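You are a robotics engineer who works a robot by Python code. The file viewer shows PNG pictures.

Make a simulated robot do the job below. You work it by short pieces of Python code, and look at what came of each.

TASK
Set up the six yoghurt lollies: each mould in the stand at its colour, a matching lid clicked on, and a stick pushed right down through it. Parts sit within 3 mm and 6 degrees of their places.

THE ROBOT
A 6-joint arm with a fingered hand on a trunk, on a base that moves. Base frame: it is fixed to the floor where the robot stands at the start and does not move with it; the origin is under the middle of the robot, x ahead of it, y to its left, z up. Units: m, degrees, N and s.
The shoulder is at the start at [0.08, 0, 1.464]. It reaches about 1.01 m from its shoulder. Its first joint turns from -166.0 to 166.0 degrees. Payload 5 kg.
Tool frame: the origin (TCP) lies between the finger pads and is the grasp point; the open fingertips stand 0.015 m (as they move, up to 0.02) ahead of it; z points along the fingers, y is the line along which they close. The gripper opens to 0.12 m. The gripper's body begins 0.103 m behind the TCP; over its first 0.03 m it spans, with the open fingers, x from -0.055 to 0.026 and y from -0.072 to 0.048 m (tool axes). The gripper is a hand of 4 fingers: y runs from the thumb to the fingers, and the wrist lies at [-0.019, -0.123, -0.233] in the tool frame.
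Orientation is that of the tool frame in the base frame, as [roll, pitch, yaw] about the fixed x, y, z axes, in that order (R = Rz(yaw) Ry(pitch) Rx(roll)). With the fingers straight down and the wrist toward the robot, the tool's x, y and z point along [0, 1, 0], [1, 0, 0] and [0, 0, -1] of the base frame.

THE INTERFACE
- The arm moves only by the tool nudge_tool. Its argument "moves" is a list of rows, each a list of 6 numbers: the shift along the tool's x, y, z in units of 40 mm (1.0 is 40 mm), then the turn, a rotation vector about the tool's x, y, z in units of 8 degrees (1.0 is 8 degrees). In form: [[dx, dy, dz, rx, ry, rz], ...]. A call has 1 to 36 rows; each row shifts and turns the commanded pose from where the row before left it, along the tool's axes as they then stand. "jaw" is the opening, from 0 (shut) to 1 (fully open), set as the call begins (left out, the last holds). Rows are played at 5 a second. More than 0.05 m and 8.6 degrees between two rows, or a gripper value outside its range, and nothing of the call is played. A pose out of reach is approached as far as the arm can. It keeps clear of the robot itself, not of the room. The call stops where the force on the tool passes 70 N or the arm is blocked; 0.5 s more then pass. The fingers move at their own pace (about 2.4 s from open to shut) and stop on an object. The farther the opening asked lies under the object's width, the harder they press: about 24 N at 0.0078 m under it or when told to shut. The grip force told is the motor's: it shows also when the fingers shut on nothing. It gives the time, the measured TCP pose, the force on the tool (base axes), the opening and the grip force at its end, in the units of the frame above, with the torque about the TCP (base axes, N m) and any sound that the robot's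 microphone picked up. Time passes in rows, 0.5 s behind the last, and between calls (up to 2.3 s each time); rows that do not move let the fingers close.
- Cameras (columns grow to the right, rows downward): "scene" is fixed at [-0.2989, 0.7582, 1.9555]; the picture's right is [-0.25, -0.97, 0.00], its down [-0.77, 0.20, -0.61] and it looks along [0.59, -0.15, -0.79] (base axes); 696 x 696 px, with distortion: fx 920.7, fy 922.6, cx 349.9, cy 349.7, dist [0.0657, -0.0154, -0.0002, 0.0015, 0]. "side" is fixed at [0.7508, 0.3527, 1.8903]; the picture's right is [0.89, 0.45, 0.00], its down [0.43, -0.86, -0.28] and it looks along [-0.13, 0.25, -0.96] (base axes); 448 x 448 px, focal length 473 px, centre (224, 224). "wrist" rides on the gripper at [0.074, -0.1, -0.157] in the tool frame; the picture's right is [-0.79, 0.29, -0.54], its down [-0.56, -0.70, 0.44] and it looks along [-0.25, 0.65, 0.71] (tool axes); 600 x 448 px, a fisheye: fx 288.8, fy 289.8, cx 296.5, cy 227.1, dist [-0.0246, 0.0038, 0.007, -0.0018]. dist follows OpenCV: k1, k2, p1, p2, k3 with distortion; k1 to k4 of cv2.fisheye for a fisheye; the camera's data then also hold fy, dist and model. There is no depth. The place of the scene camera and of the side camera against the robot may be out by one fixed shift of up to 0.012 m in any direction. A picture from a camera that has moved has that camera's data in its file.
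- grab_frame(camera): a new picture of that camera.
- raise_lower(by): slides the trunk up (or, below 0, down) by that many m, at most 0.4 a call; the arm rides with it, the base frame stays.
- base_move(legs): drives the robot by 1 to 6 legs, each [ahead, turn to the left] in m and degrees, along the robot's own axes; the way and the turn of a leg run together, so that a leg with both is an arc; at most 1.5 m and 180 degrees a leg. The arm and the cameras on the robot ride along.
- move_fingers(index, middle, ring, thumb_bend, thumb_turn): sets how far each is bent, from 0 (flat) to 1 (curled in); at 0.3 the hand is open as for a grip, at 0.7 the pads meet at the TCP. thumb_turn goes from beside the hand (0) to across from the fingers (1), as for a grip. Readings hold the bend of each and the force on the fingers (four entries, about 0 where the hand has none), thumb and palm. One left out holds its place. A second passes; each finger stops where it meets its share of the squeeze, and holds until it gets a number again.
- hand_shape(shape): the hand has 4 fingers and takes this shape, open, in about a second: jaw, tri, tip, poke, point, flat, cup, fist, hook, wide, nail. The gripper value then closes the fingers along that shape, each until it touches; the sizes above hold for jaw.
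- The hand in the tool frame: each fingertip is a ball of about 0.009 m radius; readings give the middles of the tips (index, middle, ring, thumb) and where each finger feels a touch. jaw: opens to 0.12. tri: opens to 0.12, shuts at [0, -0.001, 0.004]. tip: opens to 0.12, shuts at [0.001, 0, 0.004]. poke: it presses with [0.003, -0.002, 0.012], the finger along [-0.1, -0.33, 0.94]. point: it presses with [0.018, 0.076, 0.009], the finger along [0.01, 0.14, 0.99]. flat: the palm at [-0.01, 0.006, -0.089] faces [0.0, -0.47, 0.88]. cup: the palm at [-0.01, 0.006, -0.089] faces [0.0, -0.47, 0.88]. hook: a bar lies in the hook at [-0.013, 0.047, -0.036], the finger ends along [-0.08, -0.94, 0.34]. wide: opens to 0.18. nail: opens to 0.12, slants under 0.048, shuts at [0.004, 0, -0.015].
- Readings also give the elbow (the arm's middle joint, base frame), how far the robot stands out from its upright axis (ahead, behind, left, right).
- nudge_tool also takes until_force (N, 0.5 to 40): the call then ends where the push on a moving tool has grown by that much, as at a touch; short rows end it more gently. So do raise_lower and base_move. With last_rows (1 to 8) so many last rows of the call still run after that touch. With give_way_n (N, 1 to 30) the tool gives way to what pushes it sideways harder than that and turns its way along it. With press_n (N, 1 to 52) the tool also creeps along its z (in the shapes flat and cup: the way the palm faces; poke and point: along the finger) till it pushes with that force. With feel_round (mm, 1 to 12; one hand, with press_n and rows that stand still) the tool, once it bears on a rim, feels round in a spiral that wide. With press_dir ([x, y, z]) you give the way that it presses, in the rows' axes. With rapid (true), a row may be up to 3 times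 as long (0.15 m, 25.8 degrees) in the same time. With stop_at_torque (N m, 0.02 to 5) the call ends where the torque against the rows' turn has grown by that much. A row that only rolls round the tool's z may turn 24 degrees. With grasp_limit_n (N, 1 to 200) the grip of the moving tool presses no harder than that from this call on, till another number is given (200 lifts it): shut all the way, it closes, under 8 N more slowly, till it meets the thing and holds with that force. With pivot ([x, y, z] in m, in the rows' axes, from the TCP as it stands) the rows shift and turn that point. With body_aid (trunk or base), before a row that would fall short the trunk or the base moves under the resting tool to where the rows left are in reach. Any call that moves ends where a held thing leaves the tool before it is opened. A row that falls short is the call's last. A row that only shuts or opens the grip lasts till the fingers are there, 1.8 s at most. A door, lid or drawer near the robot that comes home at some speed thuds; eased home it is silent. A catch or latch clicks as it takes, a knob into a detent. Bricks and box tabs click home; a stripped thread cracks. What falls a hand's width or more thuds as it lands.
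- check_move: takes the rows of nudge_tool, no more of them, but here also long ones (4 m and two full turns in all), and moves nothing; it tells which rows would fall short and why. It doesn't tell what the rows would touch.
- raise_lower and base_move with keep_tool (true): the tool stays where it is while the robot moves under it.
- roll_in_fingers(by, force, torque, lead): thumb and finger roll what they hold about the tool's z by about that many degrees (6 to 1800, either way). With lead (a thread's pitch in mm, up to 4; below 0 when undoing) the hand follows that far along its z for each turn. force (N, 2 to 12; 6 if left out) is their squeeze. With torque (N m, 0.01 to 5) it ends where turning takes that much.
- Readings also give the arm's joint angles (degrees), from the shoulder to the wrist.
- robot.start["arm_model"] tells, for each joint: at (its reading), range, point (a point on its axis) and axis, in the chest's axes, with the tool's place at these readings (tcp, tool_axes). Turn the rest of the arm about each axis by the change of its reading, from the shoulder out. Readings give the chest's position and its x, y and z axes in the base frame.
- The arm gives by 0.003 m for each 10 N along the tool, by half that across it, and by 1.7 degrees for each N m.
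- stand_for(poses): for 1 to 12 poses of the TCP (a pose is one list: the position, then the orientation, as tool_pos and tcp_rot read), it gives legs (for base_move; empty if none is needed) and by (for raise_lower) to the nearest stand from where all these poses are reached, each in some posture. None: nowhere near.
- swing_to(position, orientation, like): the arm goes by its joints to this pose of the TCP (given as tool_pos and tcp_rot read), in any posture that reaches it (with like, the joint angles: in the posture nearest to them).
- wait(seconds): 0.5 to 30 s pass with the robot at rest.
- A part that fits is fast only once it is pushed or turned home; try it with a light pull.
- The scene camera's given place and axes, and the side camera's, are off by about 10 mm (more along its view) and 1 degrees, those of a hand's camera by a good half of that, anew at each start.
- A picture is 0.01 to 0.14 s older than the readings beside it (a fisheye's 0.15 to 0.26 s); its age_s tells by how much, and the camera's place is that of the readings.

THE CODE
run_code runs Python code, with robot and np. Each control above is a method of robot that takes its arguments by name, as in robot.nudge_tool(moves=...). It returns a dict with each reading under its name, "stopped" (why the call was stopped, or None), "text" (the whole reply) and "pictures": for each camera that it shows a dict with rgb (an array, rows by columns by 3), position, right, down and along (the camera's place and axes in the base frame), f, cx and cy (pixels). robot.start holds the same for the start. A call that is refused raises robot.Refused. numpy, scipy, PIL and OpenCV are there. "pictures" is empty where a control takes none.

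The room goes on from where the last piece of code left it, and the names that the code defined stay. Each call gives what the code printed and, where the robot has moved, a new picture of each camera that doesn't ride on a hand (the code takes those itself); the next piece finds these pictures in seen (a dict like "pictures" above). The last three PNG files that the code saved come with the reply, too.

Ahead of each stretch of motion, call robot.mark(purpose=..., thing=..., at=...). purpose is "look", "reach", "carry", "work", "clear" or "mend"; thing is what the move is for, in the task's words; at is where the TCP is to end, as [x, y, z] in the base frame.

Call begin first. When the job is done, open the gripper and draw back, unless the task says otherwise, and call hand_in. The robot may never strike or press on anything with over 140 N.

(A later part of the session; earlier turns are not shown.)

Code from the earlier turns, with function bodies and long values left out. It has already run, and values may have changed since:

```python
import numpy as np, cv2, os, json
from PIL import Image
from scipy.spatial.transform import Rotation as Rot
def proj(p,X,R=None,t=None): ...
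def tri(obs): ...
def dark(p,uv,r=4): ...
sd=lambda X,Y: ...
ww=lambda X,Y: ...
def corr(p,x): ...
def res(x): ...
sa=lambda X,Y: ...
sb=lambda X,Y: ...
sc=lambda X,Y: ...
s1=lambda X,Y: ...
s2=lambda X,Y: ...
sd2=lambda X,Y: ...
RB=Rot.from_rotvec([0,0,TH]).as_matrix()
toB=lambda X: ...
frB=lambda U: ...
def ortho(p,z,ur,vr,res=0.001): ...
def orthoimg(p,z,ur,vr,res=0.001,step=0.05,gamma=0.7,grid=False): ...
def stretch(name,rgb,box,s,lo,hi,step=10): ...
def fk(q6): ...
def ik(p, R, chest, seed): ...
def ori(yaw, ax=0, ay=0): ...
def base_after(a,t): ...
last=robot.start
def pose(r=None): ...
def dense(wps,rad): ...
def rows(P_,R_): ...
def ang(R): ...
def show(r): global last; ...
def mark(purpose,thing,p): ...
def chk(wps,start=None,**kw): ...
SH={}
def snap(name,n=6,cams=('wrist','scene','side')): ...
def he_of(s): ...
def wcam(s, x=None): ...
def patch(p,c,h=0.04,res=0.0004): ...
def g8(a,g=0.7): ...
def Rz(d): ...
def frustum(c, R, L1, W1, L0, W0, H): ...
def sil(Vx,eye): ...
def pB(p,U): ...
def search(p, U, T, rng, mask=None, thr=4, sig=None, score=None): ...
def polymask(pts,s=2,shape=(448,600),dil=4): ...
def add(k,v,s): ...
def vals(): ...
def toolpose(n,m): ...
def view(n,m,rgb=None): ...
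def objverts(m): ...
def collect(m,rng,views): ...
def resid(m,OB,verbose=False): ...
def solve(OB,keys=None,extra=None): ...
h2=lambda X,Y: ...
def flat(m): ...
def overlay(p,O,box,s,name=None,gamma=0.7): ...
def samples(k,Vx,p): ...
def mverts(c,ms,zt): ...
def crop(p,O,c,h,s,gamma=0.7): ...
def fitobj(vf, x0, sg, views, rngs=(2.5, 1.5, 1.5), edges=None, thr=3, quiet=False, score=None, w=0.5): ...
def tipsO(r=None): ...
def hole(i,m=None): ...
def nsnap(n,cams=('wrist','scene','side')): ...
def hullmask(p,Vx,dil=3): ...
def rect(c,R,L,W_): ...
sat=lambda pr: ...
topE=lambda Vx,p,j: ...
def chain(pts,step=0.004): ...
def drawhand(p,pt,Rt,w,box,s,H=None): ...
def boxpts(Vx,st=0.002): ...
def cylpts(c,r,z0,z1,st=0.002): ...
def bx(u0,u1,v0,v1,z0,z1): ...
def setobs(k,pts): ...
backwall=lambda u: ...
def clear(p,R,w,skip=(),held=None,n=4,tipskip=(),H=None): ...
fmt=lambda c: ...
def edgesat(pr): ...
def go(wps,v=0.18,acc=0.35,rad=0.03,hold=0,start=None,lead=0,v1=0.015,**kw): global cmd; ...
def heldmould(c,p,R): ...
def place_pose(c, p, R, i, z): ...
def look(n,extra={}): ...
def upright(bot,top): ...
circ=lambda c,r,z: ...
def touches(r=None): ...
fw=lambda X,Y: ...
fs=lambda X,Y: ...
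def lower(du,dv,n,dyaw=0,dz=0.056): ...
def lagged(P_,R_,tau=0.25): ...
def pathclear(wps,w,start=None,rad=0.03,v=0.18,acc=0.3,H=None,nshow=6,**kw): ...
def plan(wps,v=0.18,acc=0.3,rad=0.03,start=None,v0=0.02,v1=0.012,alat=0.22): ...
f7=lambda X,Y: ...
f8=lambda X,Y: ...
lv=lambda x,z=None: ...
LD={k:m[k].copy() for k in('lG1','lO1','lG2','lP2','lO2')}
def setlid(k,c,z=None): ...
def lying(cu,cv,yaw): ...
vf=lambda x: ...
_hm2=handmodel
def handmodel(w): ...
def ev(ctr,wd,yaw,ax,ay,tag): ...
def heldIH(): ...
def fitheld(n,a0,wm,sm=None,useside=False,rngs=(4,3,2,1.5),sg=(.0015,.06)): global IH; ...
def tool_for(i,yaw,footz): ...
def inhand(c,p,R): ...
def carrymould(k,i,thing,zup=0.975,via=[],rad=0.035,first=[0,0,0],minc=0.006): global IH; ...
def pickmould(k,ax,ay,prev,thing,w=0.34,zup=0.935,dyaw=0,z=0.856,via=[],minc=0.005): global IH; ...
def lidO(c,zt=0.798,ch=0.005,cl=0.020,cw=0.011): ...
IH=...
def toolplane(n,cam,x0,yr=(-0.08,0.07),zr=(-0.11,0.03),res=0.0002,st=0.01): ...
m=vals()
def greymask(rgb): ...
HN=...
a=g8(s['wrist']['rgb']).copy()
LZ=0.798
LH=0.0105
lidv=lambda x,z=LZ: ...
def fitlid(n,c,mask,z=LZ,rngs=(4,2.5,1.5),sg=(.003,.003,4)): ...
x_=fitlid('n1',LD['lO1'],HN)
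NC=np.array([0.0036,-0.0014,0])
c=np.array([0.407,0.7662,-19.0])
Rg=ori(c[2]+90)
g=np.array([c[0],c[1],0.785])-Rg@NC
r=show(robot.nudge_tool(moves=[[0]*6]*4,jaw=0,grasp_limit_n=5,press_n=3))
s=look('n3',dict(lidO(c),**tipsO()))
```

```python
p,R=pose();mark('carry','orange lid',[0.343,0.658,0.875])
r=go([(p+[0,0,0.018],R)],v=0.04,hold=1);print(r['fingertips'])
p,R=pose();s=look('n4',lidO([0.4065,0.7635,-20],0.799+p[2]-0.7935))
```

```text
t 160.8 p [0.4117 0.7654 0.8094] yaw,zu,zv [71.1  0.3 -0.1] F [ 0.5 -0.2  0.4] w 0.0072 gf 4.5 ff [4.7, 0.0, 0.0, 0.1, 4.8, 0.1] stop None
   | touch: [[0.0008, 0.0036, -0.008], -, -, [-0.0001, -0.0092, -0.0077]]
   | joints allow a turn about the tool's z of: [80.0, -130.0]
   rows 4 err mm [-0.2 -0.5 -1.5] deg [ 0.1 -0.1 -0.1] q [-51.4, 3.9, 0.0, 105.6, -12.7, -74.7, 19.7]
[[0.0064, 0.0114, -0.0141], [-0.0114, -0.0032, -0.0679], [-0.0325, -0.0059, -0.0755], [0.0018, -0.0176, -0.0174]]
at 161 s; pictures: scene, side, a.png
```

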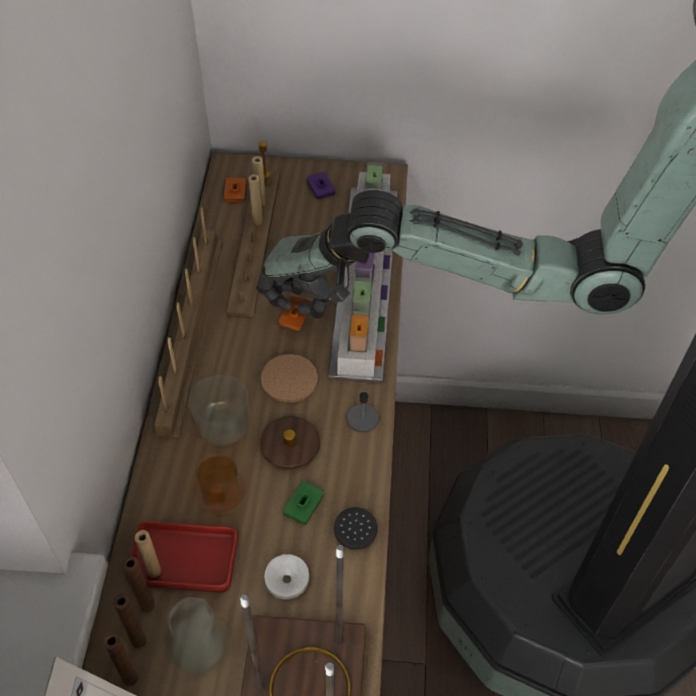

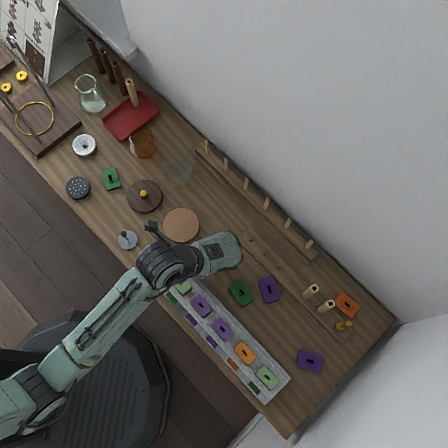

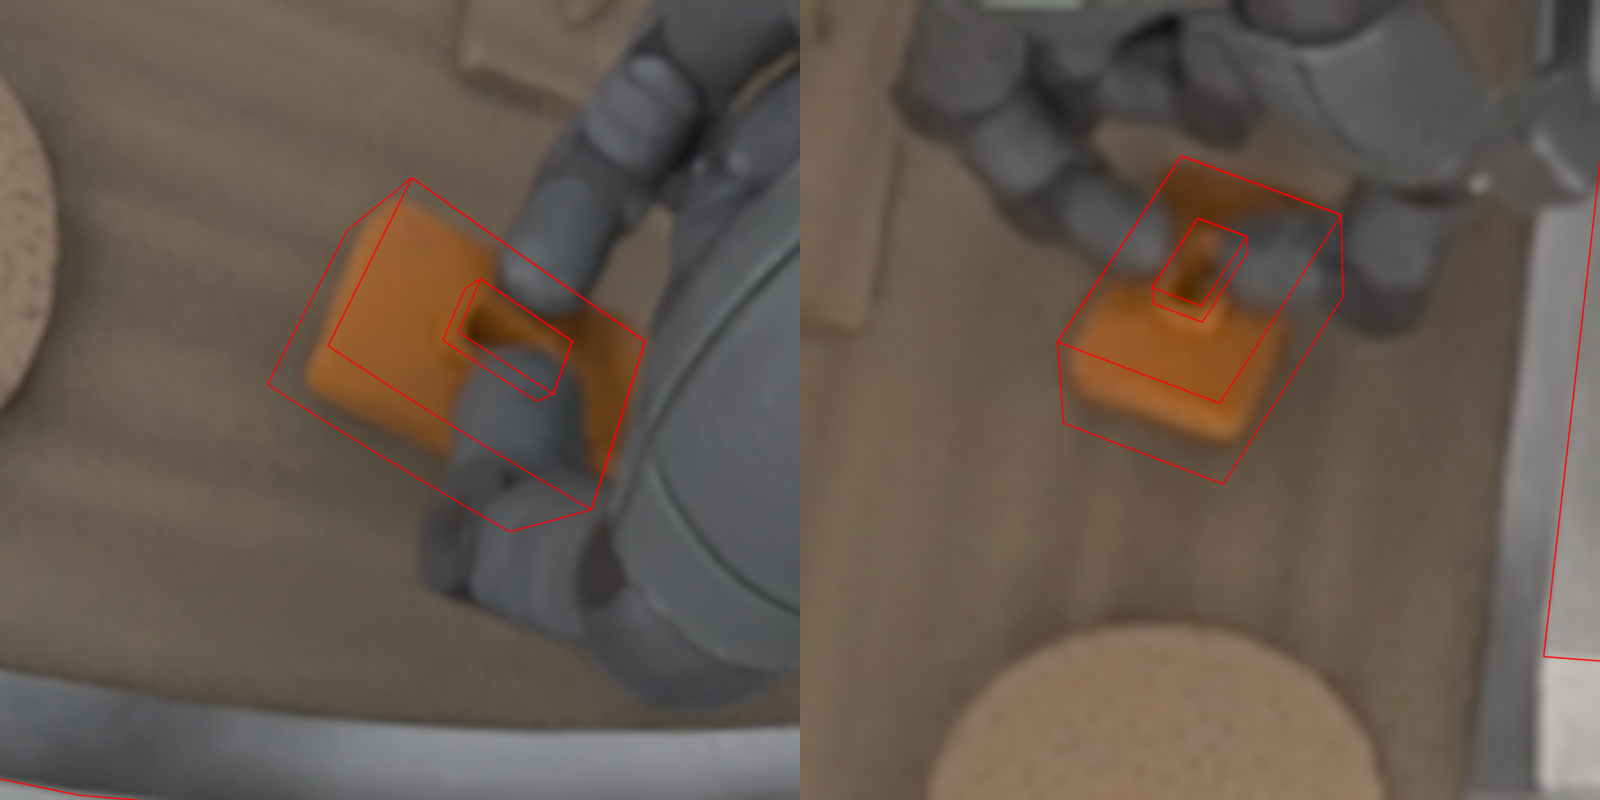

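```python
def colmask(rgb,col,dil=2):
    # mask out grey (hand) pixels
    g_=greymask(rgb).astype(np.uint8);g_=cv2.morphologyEx(g_,cv2.MORPH_OPEN,np.ones((3,3),np.uint8))
    return cv2.dilate(g_,np.ones((2*dil+1,)*2,np.uint8))>0
HN2=polymask([(572,560),(575,520),(640,430),(735,335),(770,310),(830,315),(980,405),(1120,490),(1200,460),(1200,896),(1035,896),(1005,800),(900,730),(860,625),(700,765),(640,765),(535,705),(535,670),(556,635),(562,590),(590,572),(615,585),(622,650),(642,655),(655,560),(640,510),(612,560)],dil=2)
def handmask(p,n,w,dil=1):
    pt,Rt=toolpose(n,vals());mk=np.zeros(p['rgb'].shape[:2],np.uint8)
    for k,S_ in nailmodel(SH[n]['r']).items():
        X=S_[:,:3]@Rt.T+pt;uv=proj(p,X);rr=S_[:,3]/np.linalg.norm(X-p['position'],axis=1)*p['f']
        for (u,v),r_ in zip(uv,rr): cv2.circle(mk,(int(round(u)),int(round(v))),int(round(r_+dil)),1,-1)
    return mk>0
def nailmodel(r=None,w=None):
    H=_hm2(0.02)
    if w is None: ti,tt=np.array(r['fingertips'][0]),np.array(r['fingertips'][3])
    else: ti,tt=np.array([0.004,0.0085+w/2,-0.015]),np.array([0.003,-0.0105-w/2,-0.0168])
    di=ti[1]-0.0187;dt=tt[1]+0.0215
    H['itip']=chain([(0.006,0.037+di*.9,-0.020,.0098),(*ti,.009)]);H['index']=chain([(0.014,0.033,-0.078,.012),(0.009,0.049+.5*di,-0.040,.0115),(0.006,0.037+di*.9,-0.020,.0098)])
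    H['ttip']=chain([(0.003,-0.046+dt*.9,-0.018,.012),(*tt,.0105)]);H['thumb']=chain([(0.004,-0.034,-0.105,.016),(0.003,-0.046+.3*dt,-0.078,.018),(0.003,-0.053+.5*dt,-0.055,.014),(0.003,-0.046+.9*dt,-0.018,.012)])
    return H
LSZ=np.array([.054,.036,.054,.036,0.0098])
def fitlidheld(n,rngs=(4,3,2,1.5),sg=(.002,.1,.1,.06),wm=None,save=True):
    global IH
    m=vals();pt,Rt=toolpose(n,m);pt=toB(pt);Rt=RB.T@Rt
    ih=lambda x:(IH[0]+x[:3],Rot.from_rotvec(x[3:6]).as_matrix()@IH[1])
    f=lambda x:[frustum(pt+Rt@ih(x)[0],Rt@ih(x)[1],*LSZ)]
    ps=view('scene',m,SH[n]['scene']['rgb']);vv=[(view(n,m),HN2 if wm is None else wm),(ps,handmask(ps,n,0))]
    x=fitobj(f,np.zeros(6),[sg[0]]*3+list(sg[1:]),vv,rngs=rngs);O={'m':f(x)[0]};IH=ih(x);c_=O['m'][:4].mean(0);Rl=Rt@IH[1]
    O['c']=frustum(c_+Rl[:,2]*.004,Rl,.02,.011,.02,.011,.004)
    if save: Image.fromarray(np.hstack([crop(vv[0][0],O,c_,60,6),crop(ps,O,c_,36,10)])).save('a.png')
    print('top centre',c_.round(4),'normal',Rl[:,2].round(3),'yaw',np.degrees(np.arctan2(Rl[1,0],Rl[0,0])).round(1),'in tool',IH[0].round(4),np.degrees(Rot.from_matrix(IH[1]@np.diag([-1,1,-1]).T).as_rotvec()).round(1))
    return c_,Rl
IH=(np.array([0.0035,-0.003,-0.004]),np.diag([-1.,1,-1]))
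fitlidheld('n4');
m=vals();s=SH['n4']
Image.fromarray(np.vstack([orthoimg(view(c_,m,SH[n][c_]['rgb']),0.8705,(0.30,0.72),(0.625,0.69),0.00028,0.02,0.7) for n,c_ in(('gmG1','side'),('gmG1','scene'),('n4','scene'),('hmG1','side'),('n4','side'))])).save('b.png')
```

```text
fit [ 0.0005 -0.0001  0.0003  0.0602 -0.0827 -0.0523] sd [0.0002 0.0003 0.0005 0.0159 0.0148 0.009 ] n 68 med 0.17
top centre [0.4065 0.7634 0.8135] normal [-0.066  0.085  0.994] yaw -15.8 in tool [ 0.004  -0.0031 -0.0037] [ 3.4 -4.7 -3. ]
at 161 s; pictures: a.png, b.png
```

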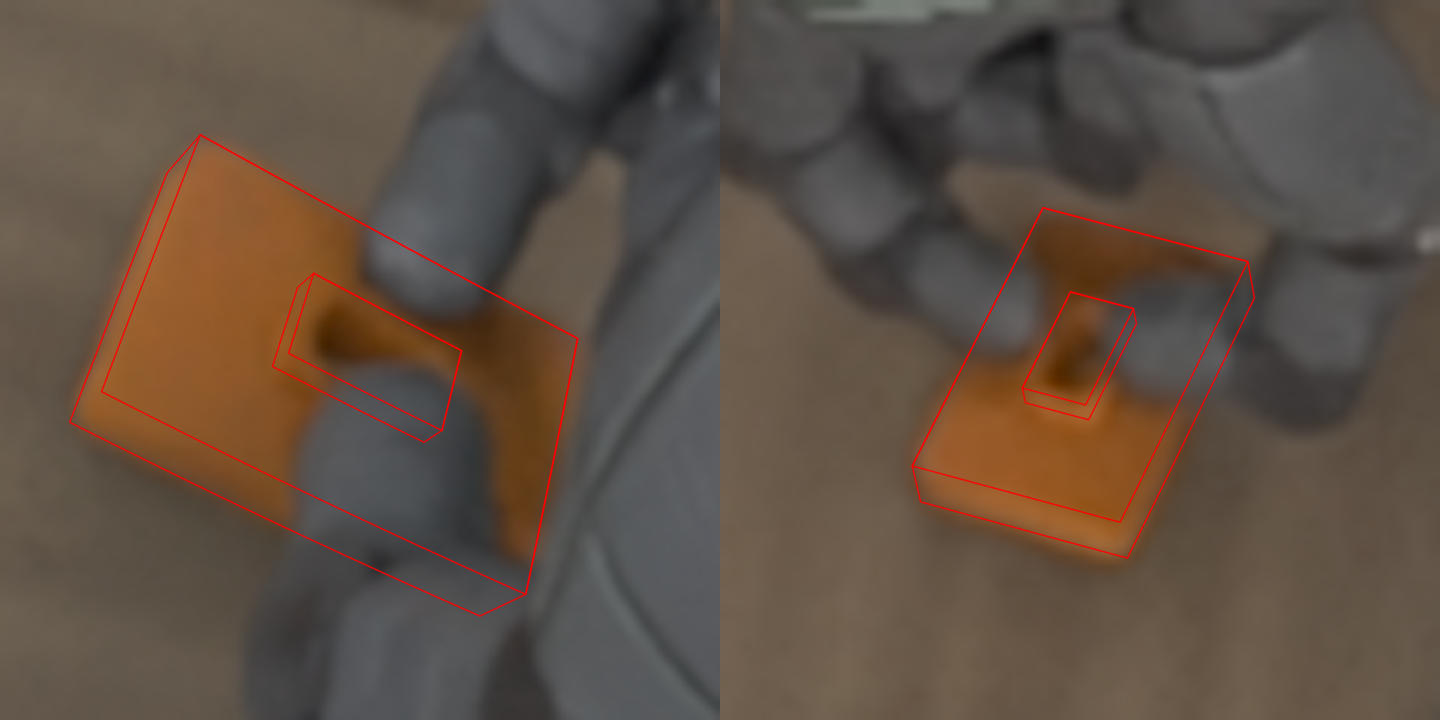

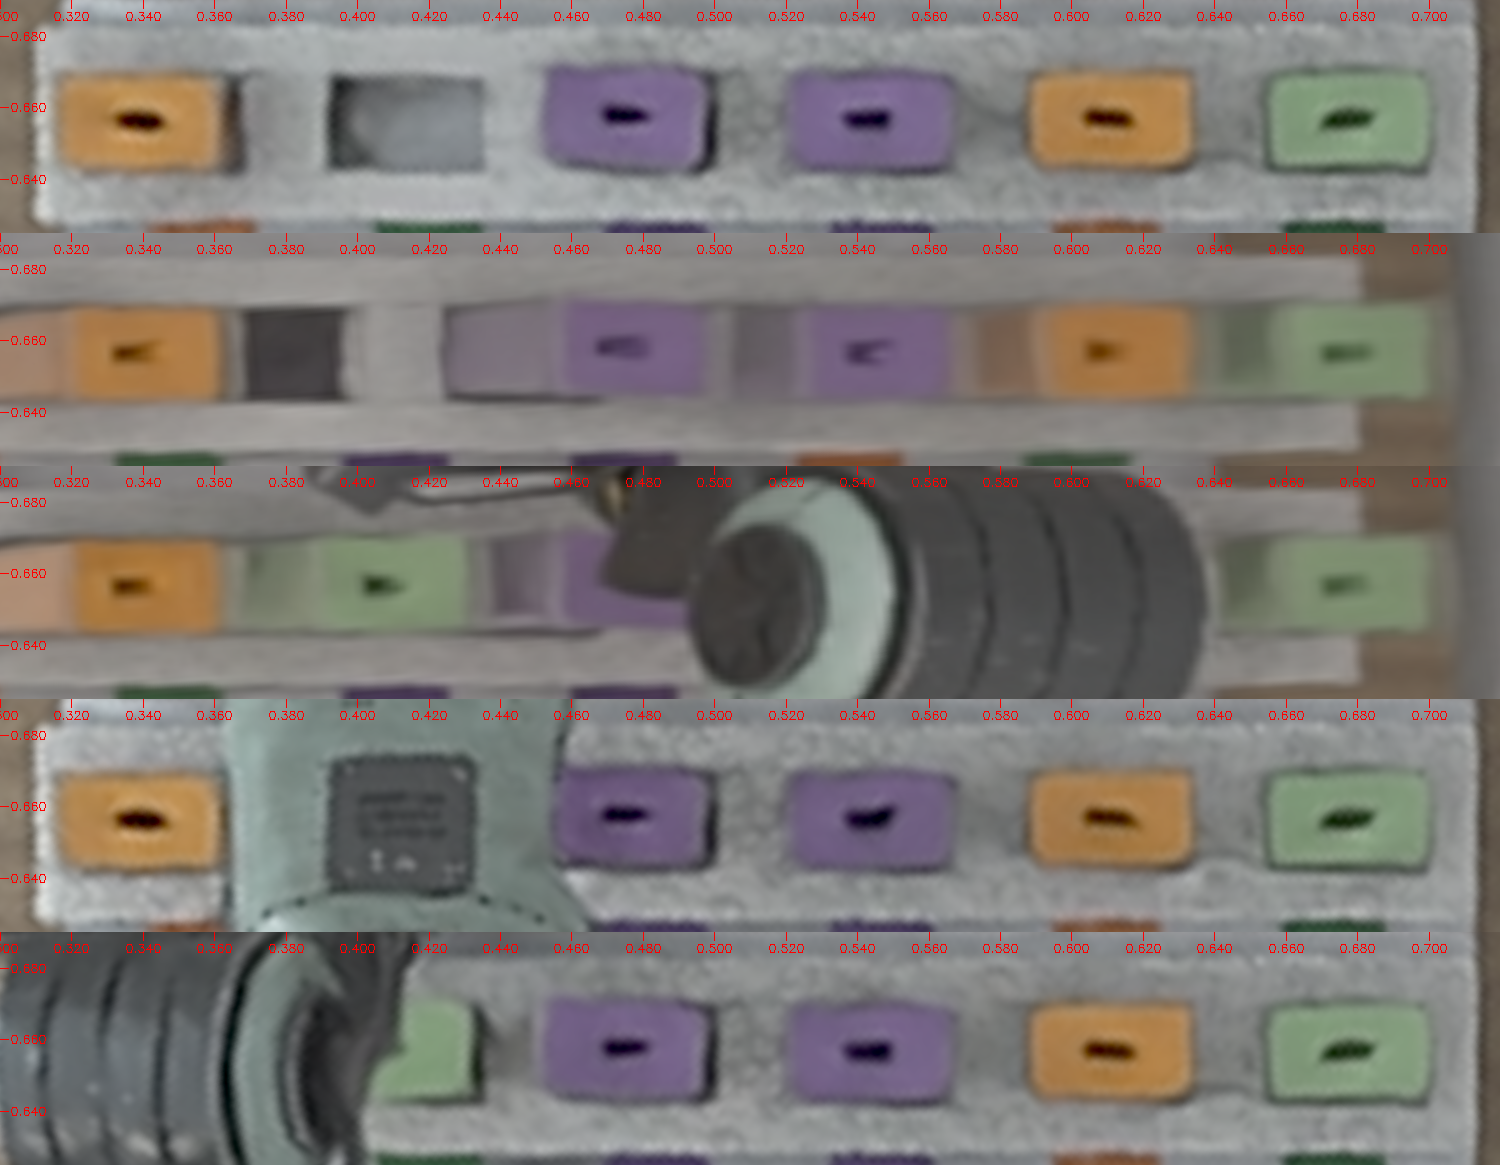

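```python
MP={0:[0.3392,0.6563,0],1:[0.4086,0.657,0],2:[0.4753,0.6579,-1.5],3:[0.5433,0.6567,0],4:[0.6108,0.6568,0],5:[0.6774,0.6565,0]}
RIM=0.8778
def lidtool(i,ztop,c=None):
    c=MP[i] if c is None else c;R_=Rz(c[2])@IH[1].T;return np.array([c[0],c[1],ztop])-R_@IH[0],R_
def heldlid():
    pts=boxpts(frustum(IH[0]-IH[1][:,2]*0.003,IH[1],.048,.030,.048,.030,.004),0.006);return np.c_[pts,np.full(len(pts),0.003)]
def mouldO(i):
    c=MP[i];return {'top_m':frustum(np.array([c[0],c[1],RIM]),Rz(c[2]),.045,.0275,.045,.0275,.001),'top_y':frustum(np.array([c[0],c[1],0.8705]),Rz(c[2]),.043,.0243,.043,.0243,.001)}
p,R=pose();tg,Rt_=lidtool(0,0.897);print(tg,ang(Rt_))
wps=[([p[0],p[1],0.915],R),([tg[0],tg[1],0.917],Rt_),(tg,Rt_)]
if pathclear(wps,0,H=nailmodel(last),skip=['lO1'],held=heldlid(),rad=[0.04,0.015],v=0.14)>0.005:
    r=go(wps,rad=[0.04,0.015],v=0.14,hold=1);print(r['fingertips'])
    s=nsnap('l1');fitlidheld('l1',rngs=(3,2,1.5))
    m=vals();O=dict(mouldO(0),**{k:v for k,v in objverts(m).items() if k.startswith(('hole','top','tag'))})
    Image.fromarray(np.hstack([crop(view('l1',m),O,tg,100,4),crop(view('scene',m,s['scene']['rgb']),O,tg,40,10)])).save('b.png')
```

```text
[0.3430507  0.65942053 0.89321151] [86.9 -4.6  3.6]
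rows 14 path clearance: held/mO1 9 held/mG1 21 thumb/stand 24 thumb/table 26 index/board 41 thumb/mP2 65
t 163.8 p [0.3429 0.6599 0.8937] yaw,zu,zv [86.5 -4.9  3.5] F [-0.2  0.5 -0.4] w 0.0061 gf 5.0 ff [4.0, 0.1, 0.0, 0.0, 4.1, 0.0] stop None
   | touch: [[0.0007, 0.0043, -0.0067], -, -, [-0.0007, -0.0098, -0.0072]]
   | joints allow a turn about the tool's z of: [60.0, -90.0]
   rows 14 err mm [-0.1  0.5  0.5] deg [0.1  0.26 0.36] q [-55.0, -9.1, 0.0, 132.6, -1.3, -83.0, 9.6]
[[0.0064, 0.0114, -0.0141], [-0.0114, -0.0032, -0.0679], [-0.0325, -0.0059, -0.0755], [0.0026, -0.0173, -0.0161]]
  fit [ 0.0002 -0.001   0.0005 -0.1209 -0.0733 -0.0241] sd [0.0002 0.0003 0.0003 0.0278 0.0136 0.0096] n 66 med 0.19
top centre [0.3387 0.6555 0.897 ] normal [-0.075 -0.116  0.99 ] yaw 0.0 in tool [ 0.0042 -0.0041 -0.0032] [-3.4 -9.1 -4. ]
at 164 s; pictures: scene, side, a.png, b.png
```

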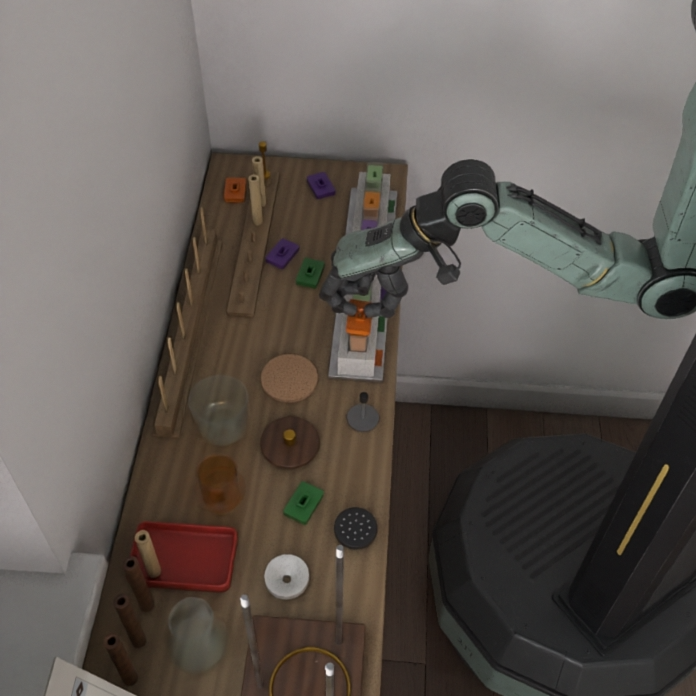

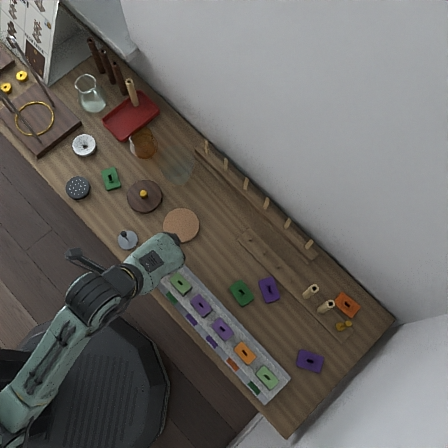

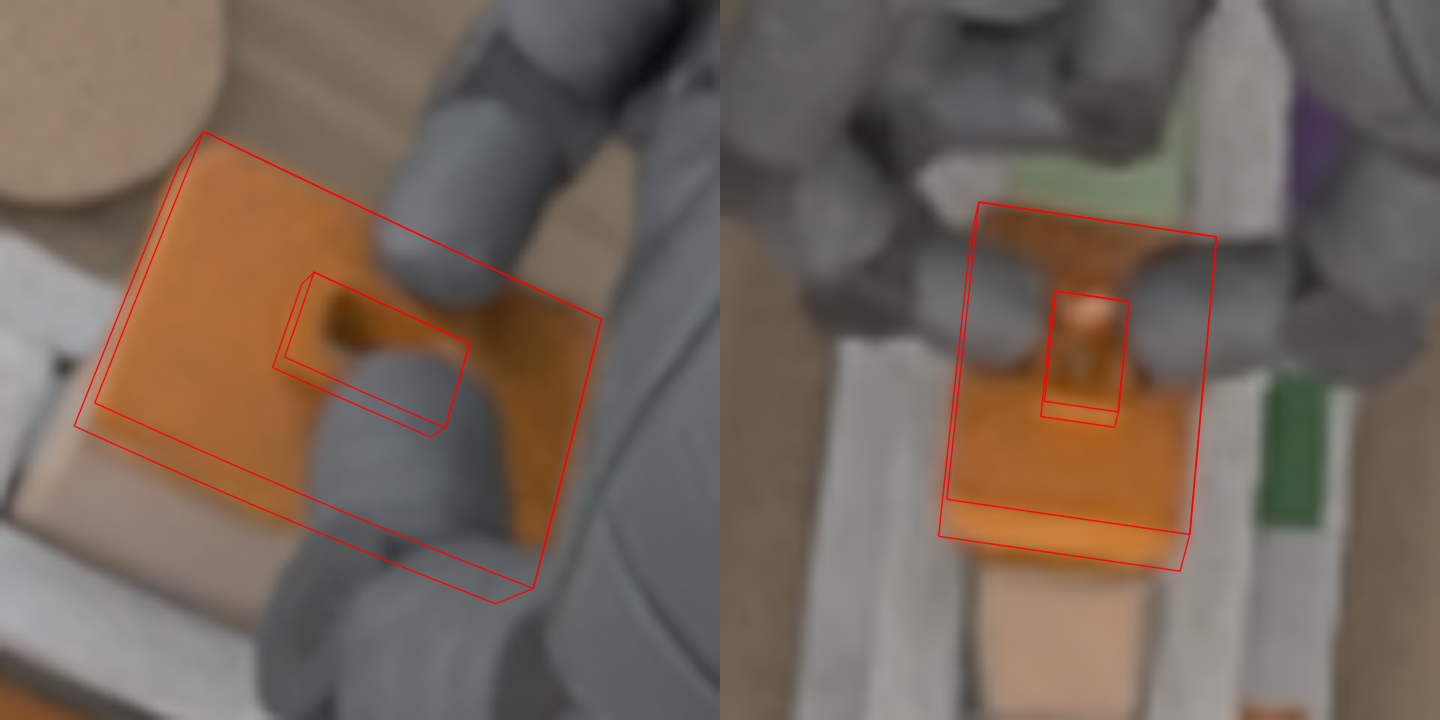

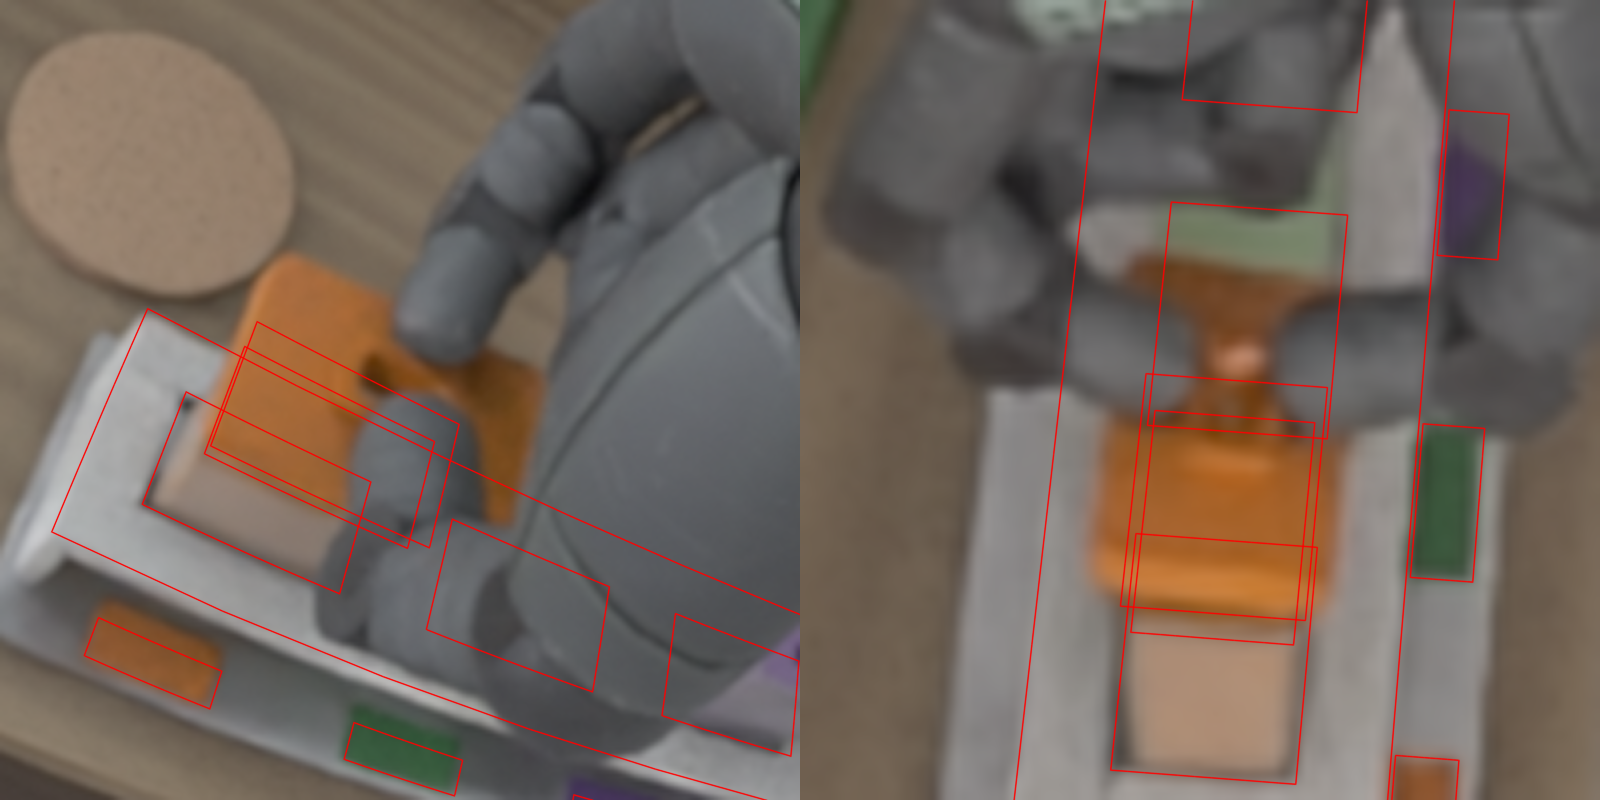

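```python
tg,Rt_=lidtool(0,0.892);print(tg,ang(Rt_))
r=go([(tg,Rt_),(tg-[0,0,0.016],Rt_)],v=0.02,rad=0.002,until_force=2);print(r['fingertips'])
s=nsnap('l2');fitlidheld('l2',rngs=(3,2,1.5))
m=vals();O=dict(mouldO(0),**{k:v for k,v in objverts(m).items() if k.startswith(('hole','top','tag'))})
Image.fromarray(np.hstack([crop(view('l2',m),{},tg,80,5),crop(view('scene',m,s['scene']['rgb']),{},tg,40,10)])).save('b.png')
```

```text
[0.34310379 0.65994324 0.88796609] [86.3 -9.3 -3.1]
t 167.2 p [0.3416 0.6611 0.878 ] yaw,zu,zv [86.4 -9.1 -2.7] F [-0.1 -0.1 -0.5] w 0.0061 gf 5.3 ff [4.0, 0.1, 0.0, 0.1, 4.1, 0.0] stop stopped in row 14: the force on the tool changed by as much as was asked; the commanded pose now lies on the row's line, as far along as the tool got
   | touch: [[0.0001, 0.0042, -0.0063], -, -, [-0.0009, -0.0101, -0.0068]]
   | joints allow a turn about the tool's z of: [60.0, -80.0]
   | heard: snap
   | stopped in row 14: the force on the tool changed by as much as was asked; the commanded pose now lies on the row's line, as far along as the tool got
   rows 14 err mm [-1.5  1.1  6. ] deg [-0.44 -0.12 -0.15] q [-51.5, -5.9, 0.0, 128.6, 4.3, -88.3, 9.3]
[[0.0064, 0.0114, -0.0141], [-0.0114, -0.0032, -0.0679], [-0.0325, -0.0059, -0.0755], [0.0026, -0.0173, -0.0161]]
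  fit [-0.0005  0.0007 -0.0001  0.0334  0.0135  0.0243] sd [0.0002 0.0002 0.0003 0.0206 0.0126 0.0088] n 71 med 0.23
top centre [0.3386 0.6574 0.882 ] normal [0.012 0.028 1.   ] yaw -1.0 in tool [ 0.0037 -0.0035 -0.0033] [-1.4 -8.3 -2.7]
at 167 s; pictures: scene, side, a.png, b.png
```

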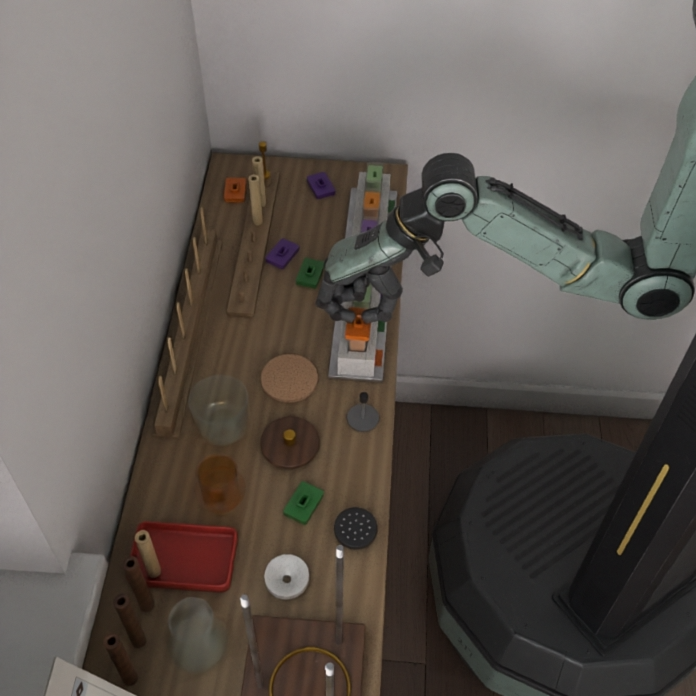

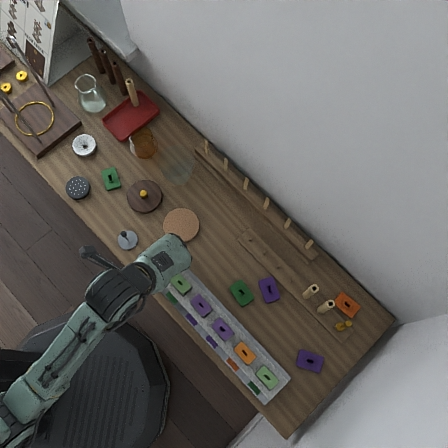

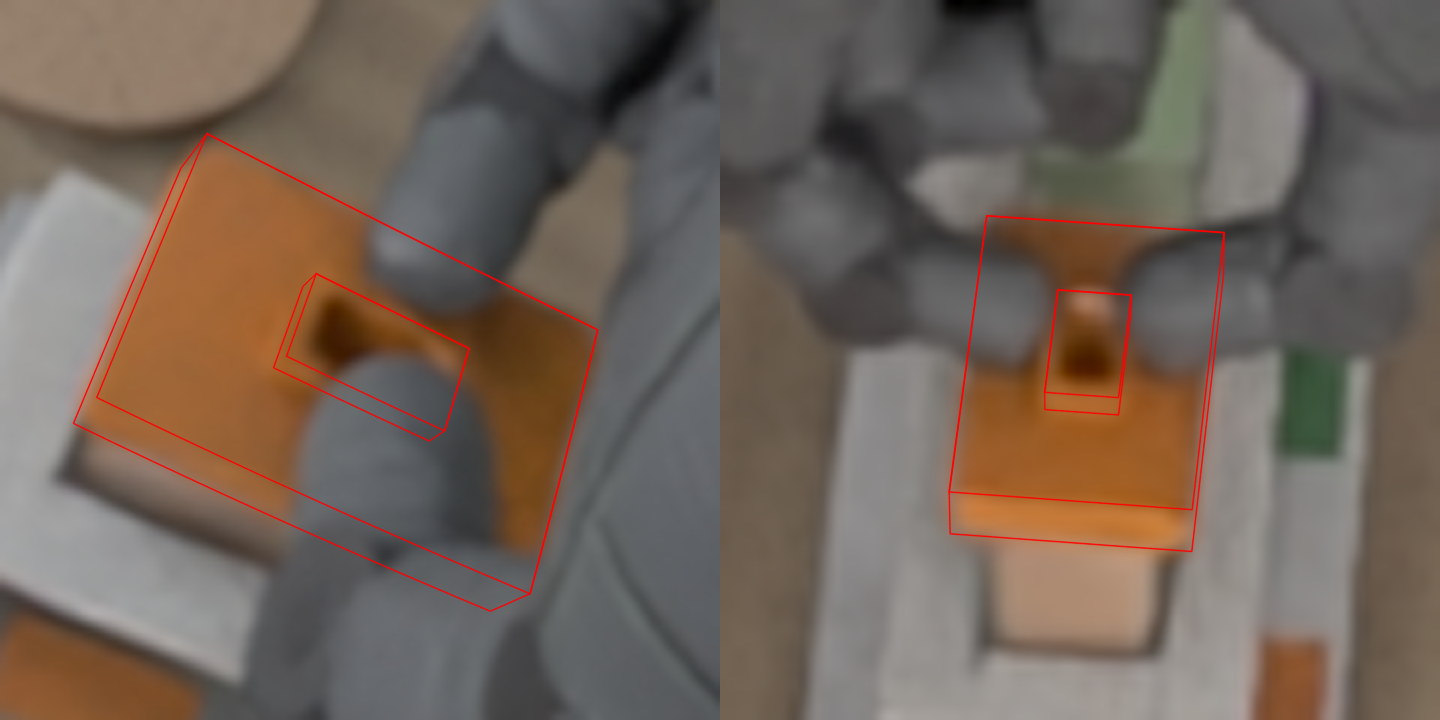

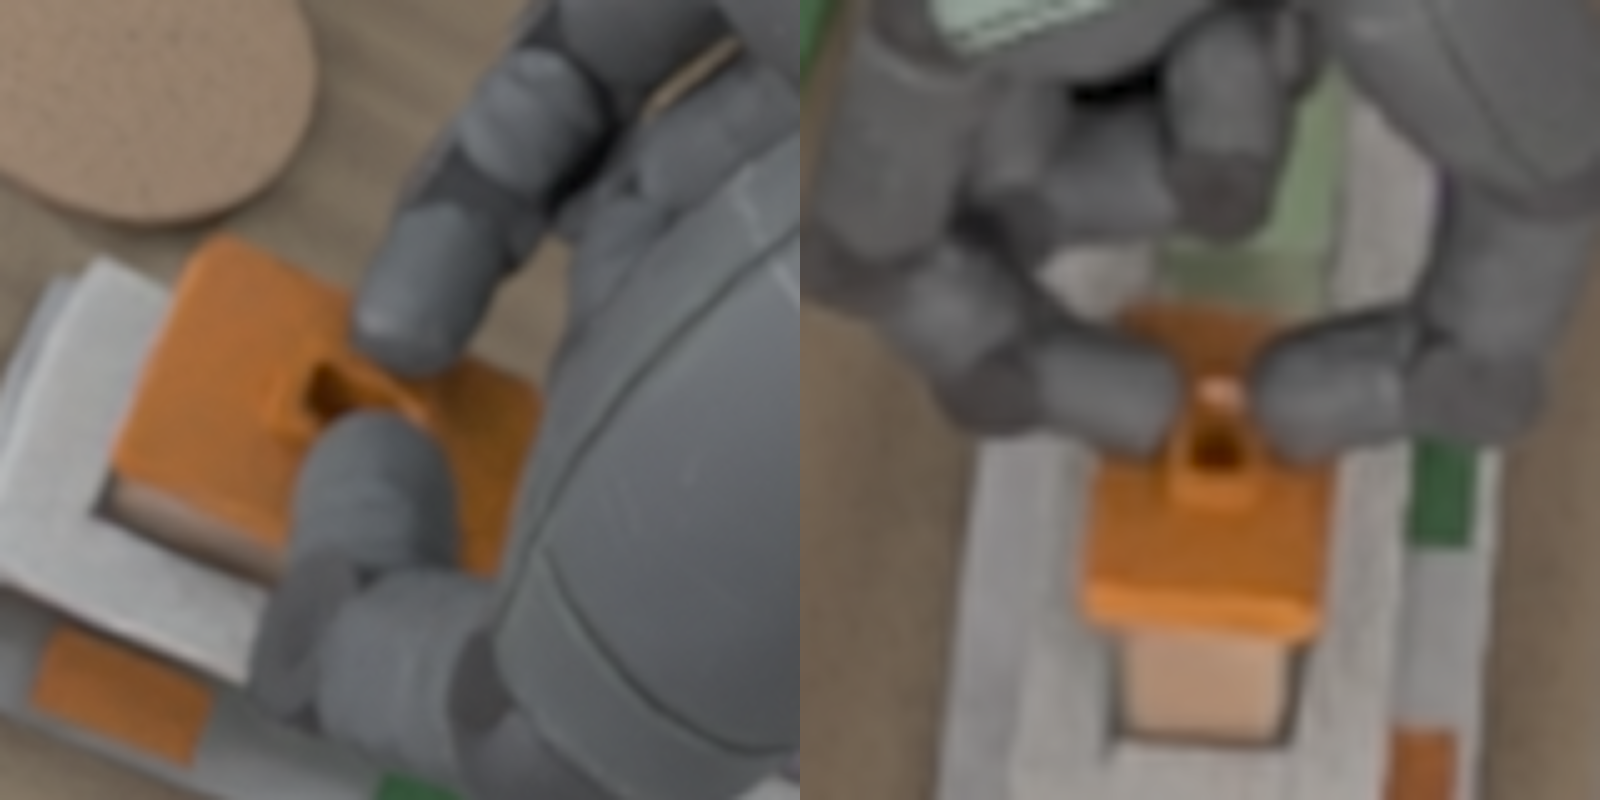

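```python
import inspect
s=nsnap('l3')
Image.fromarray(g8(s['wrist']['rgb'].astype(np.float32),0.7)).resize((1200,896),Image.BICUBIC).save('a.png')
Image.fromarray(g8(s['scene']['rgb'].astype(np.float32),0.7)).resize((1392,1392),Image.BICUBIC).save('b.png')
Image.fromarray(g8(s['side']['rgb'].astype(np.float32),0.7)).resize((1344,1344),Image.BICUBIC).save('c.png')
```

```text
at 167 s; pictures: a.png, b.png, c.png
```

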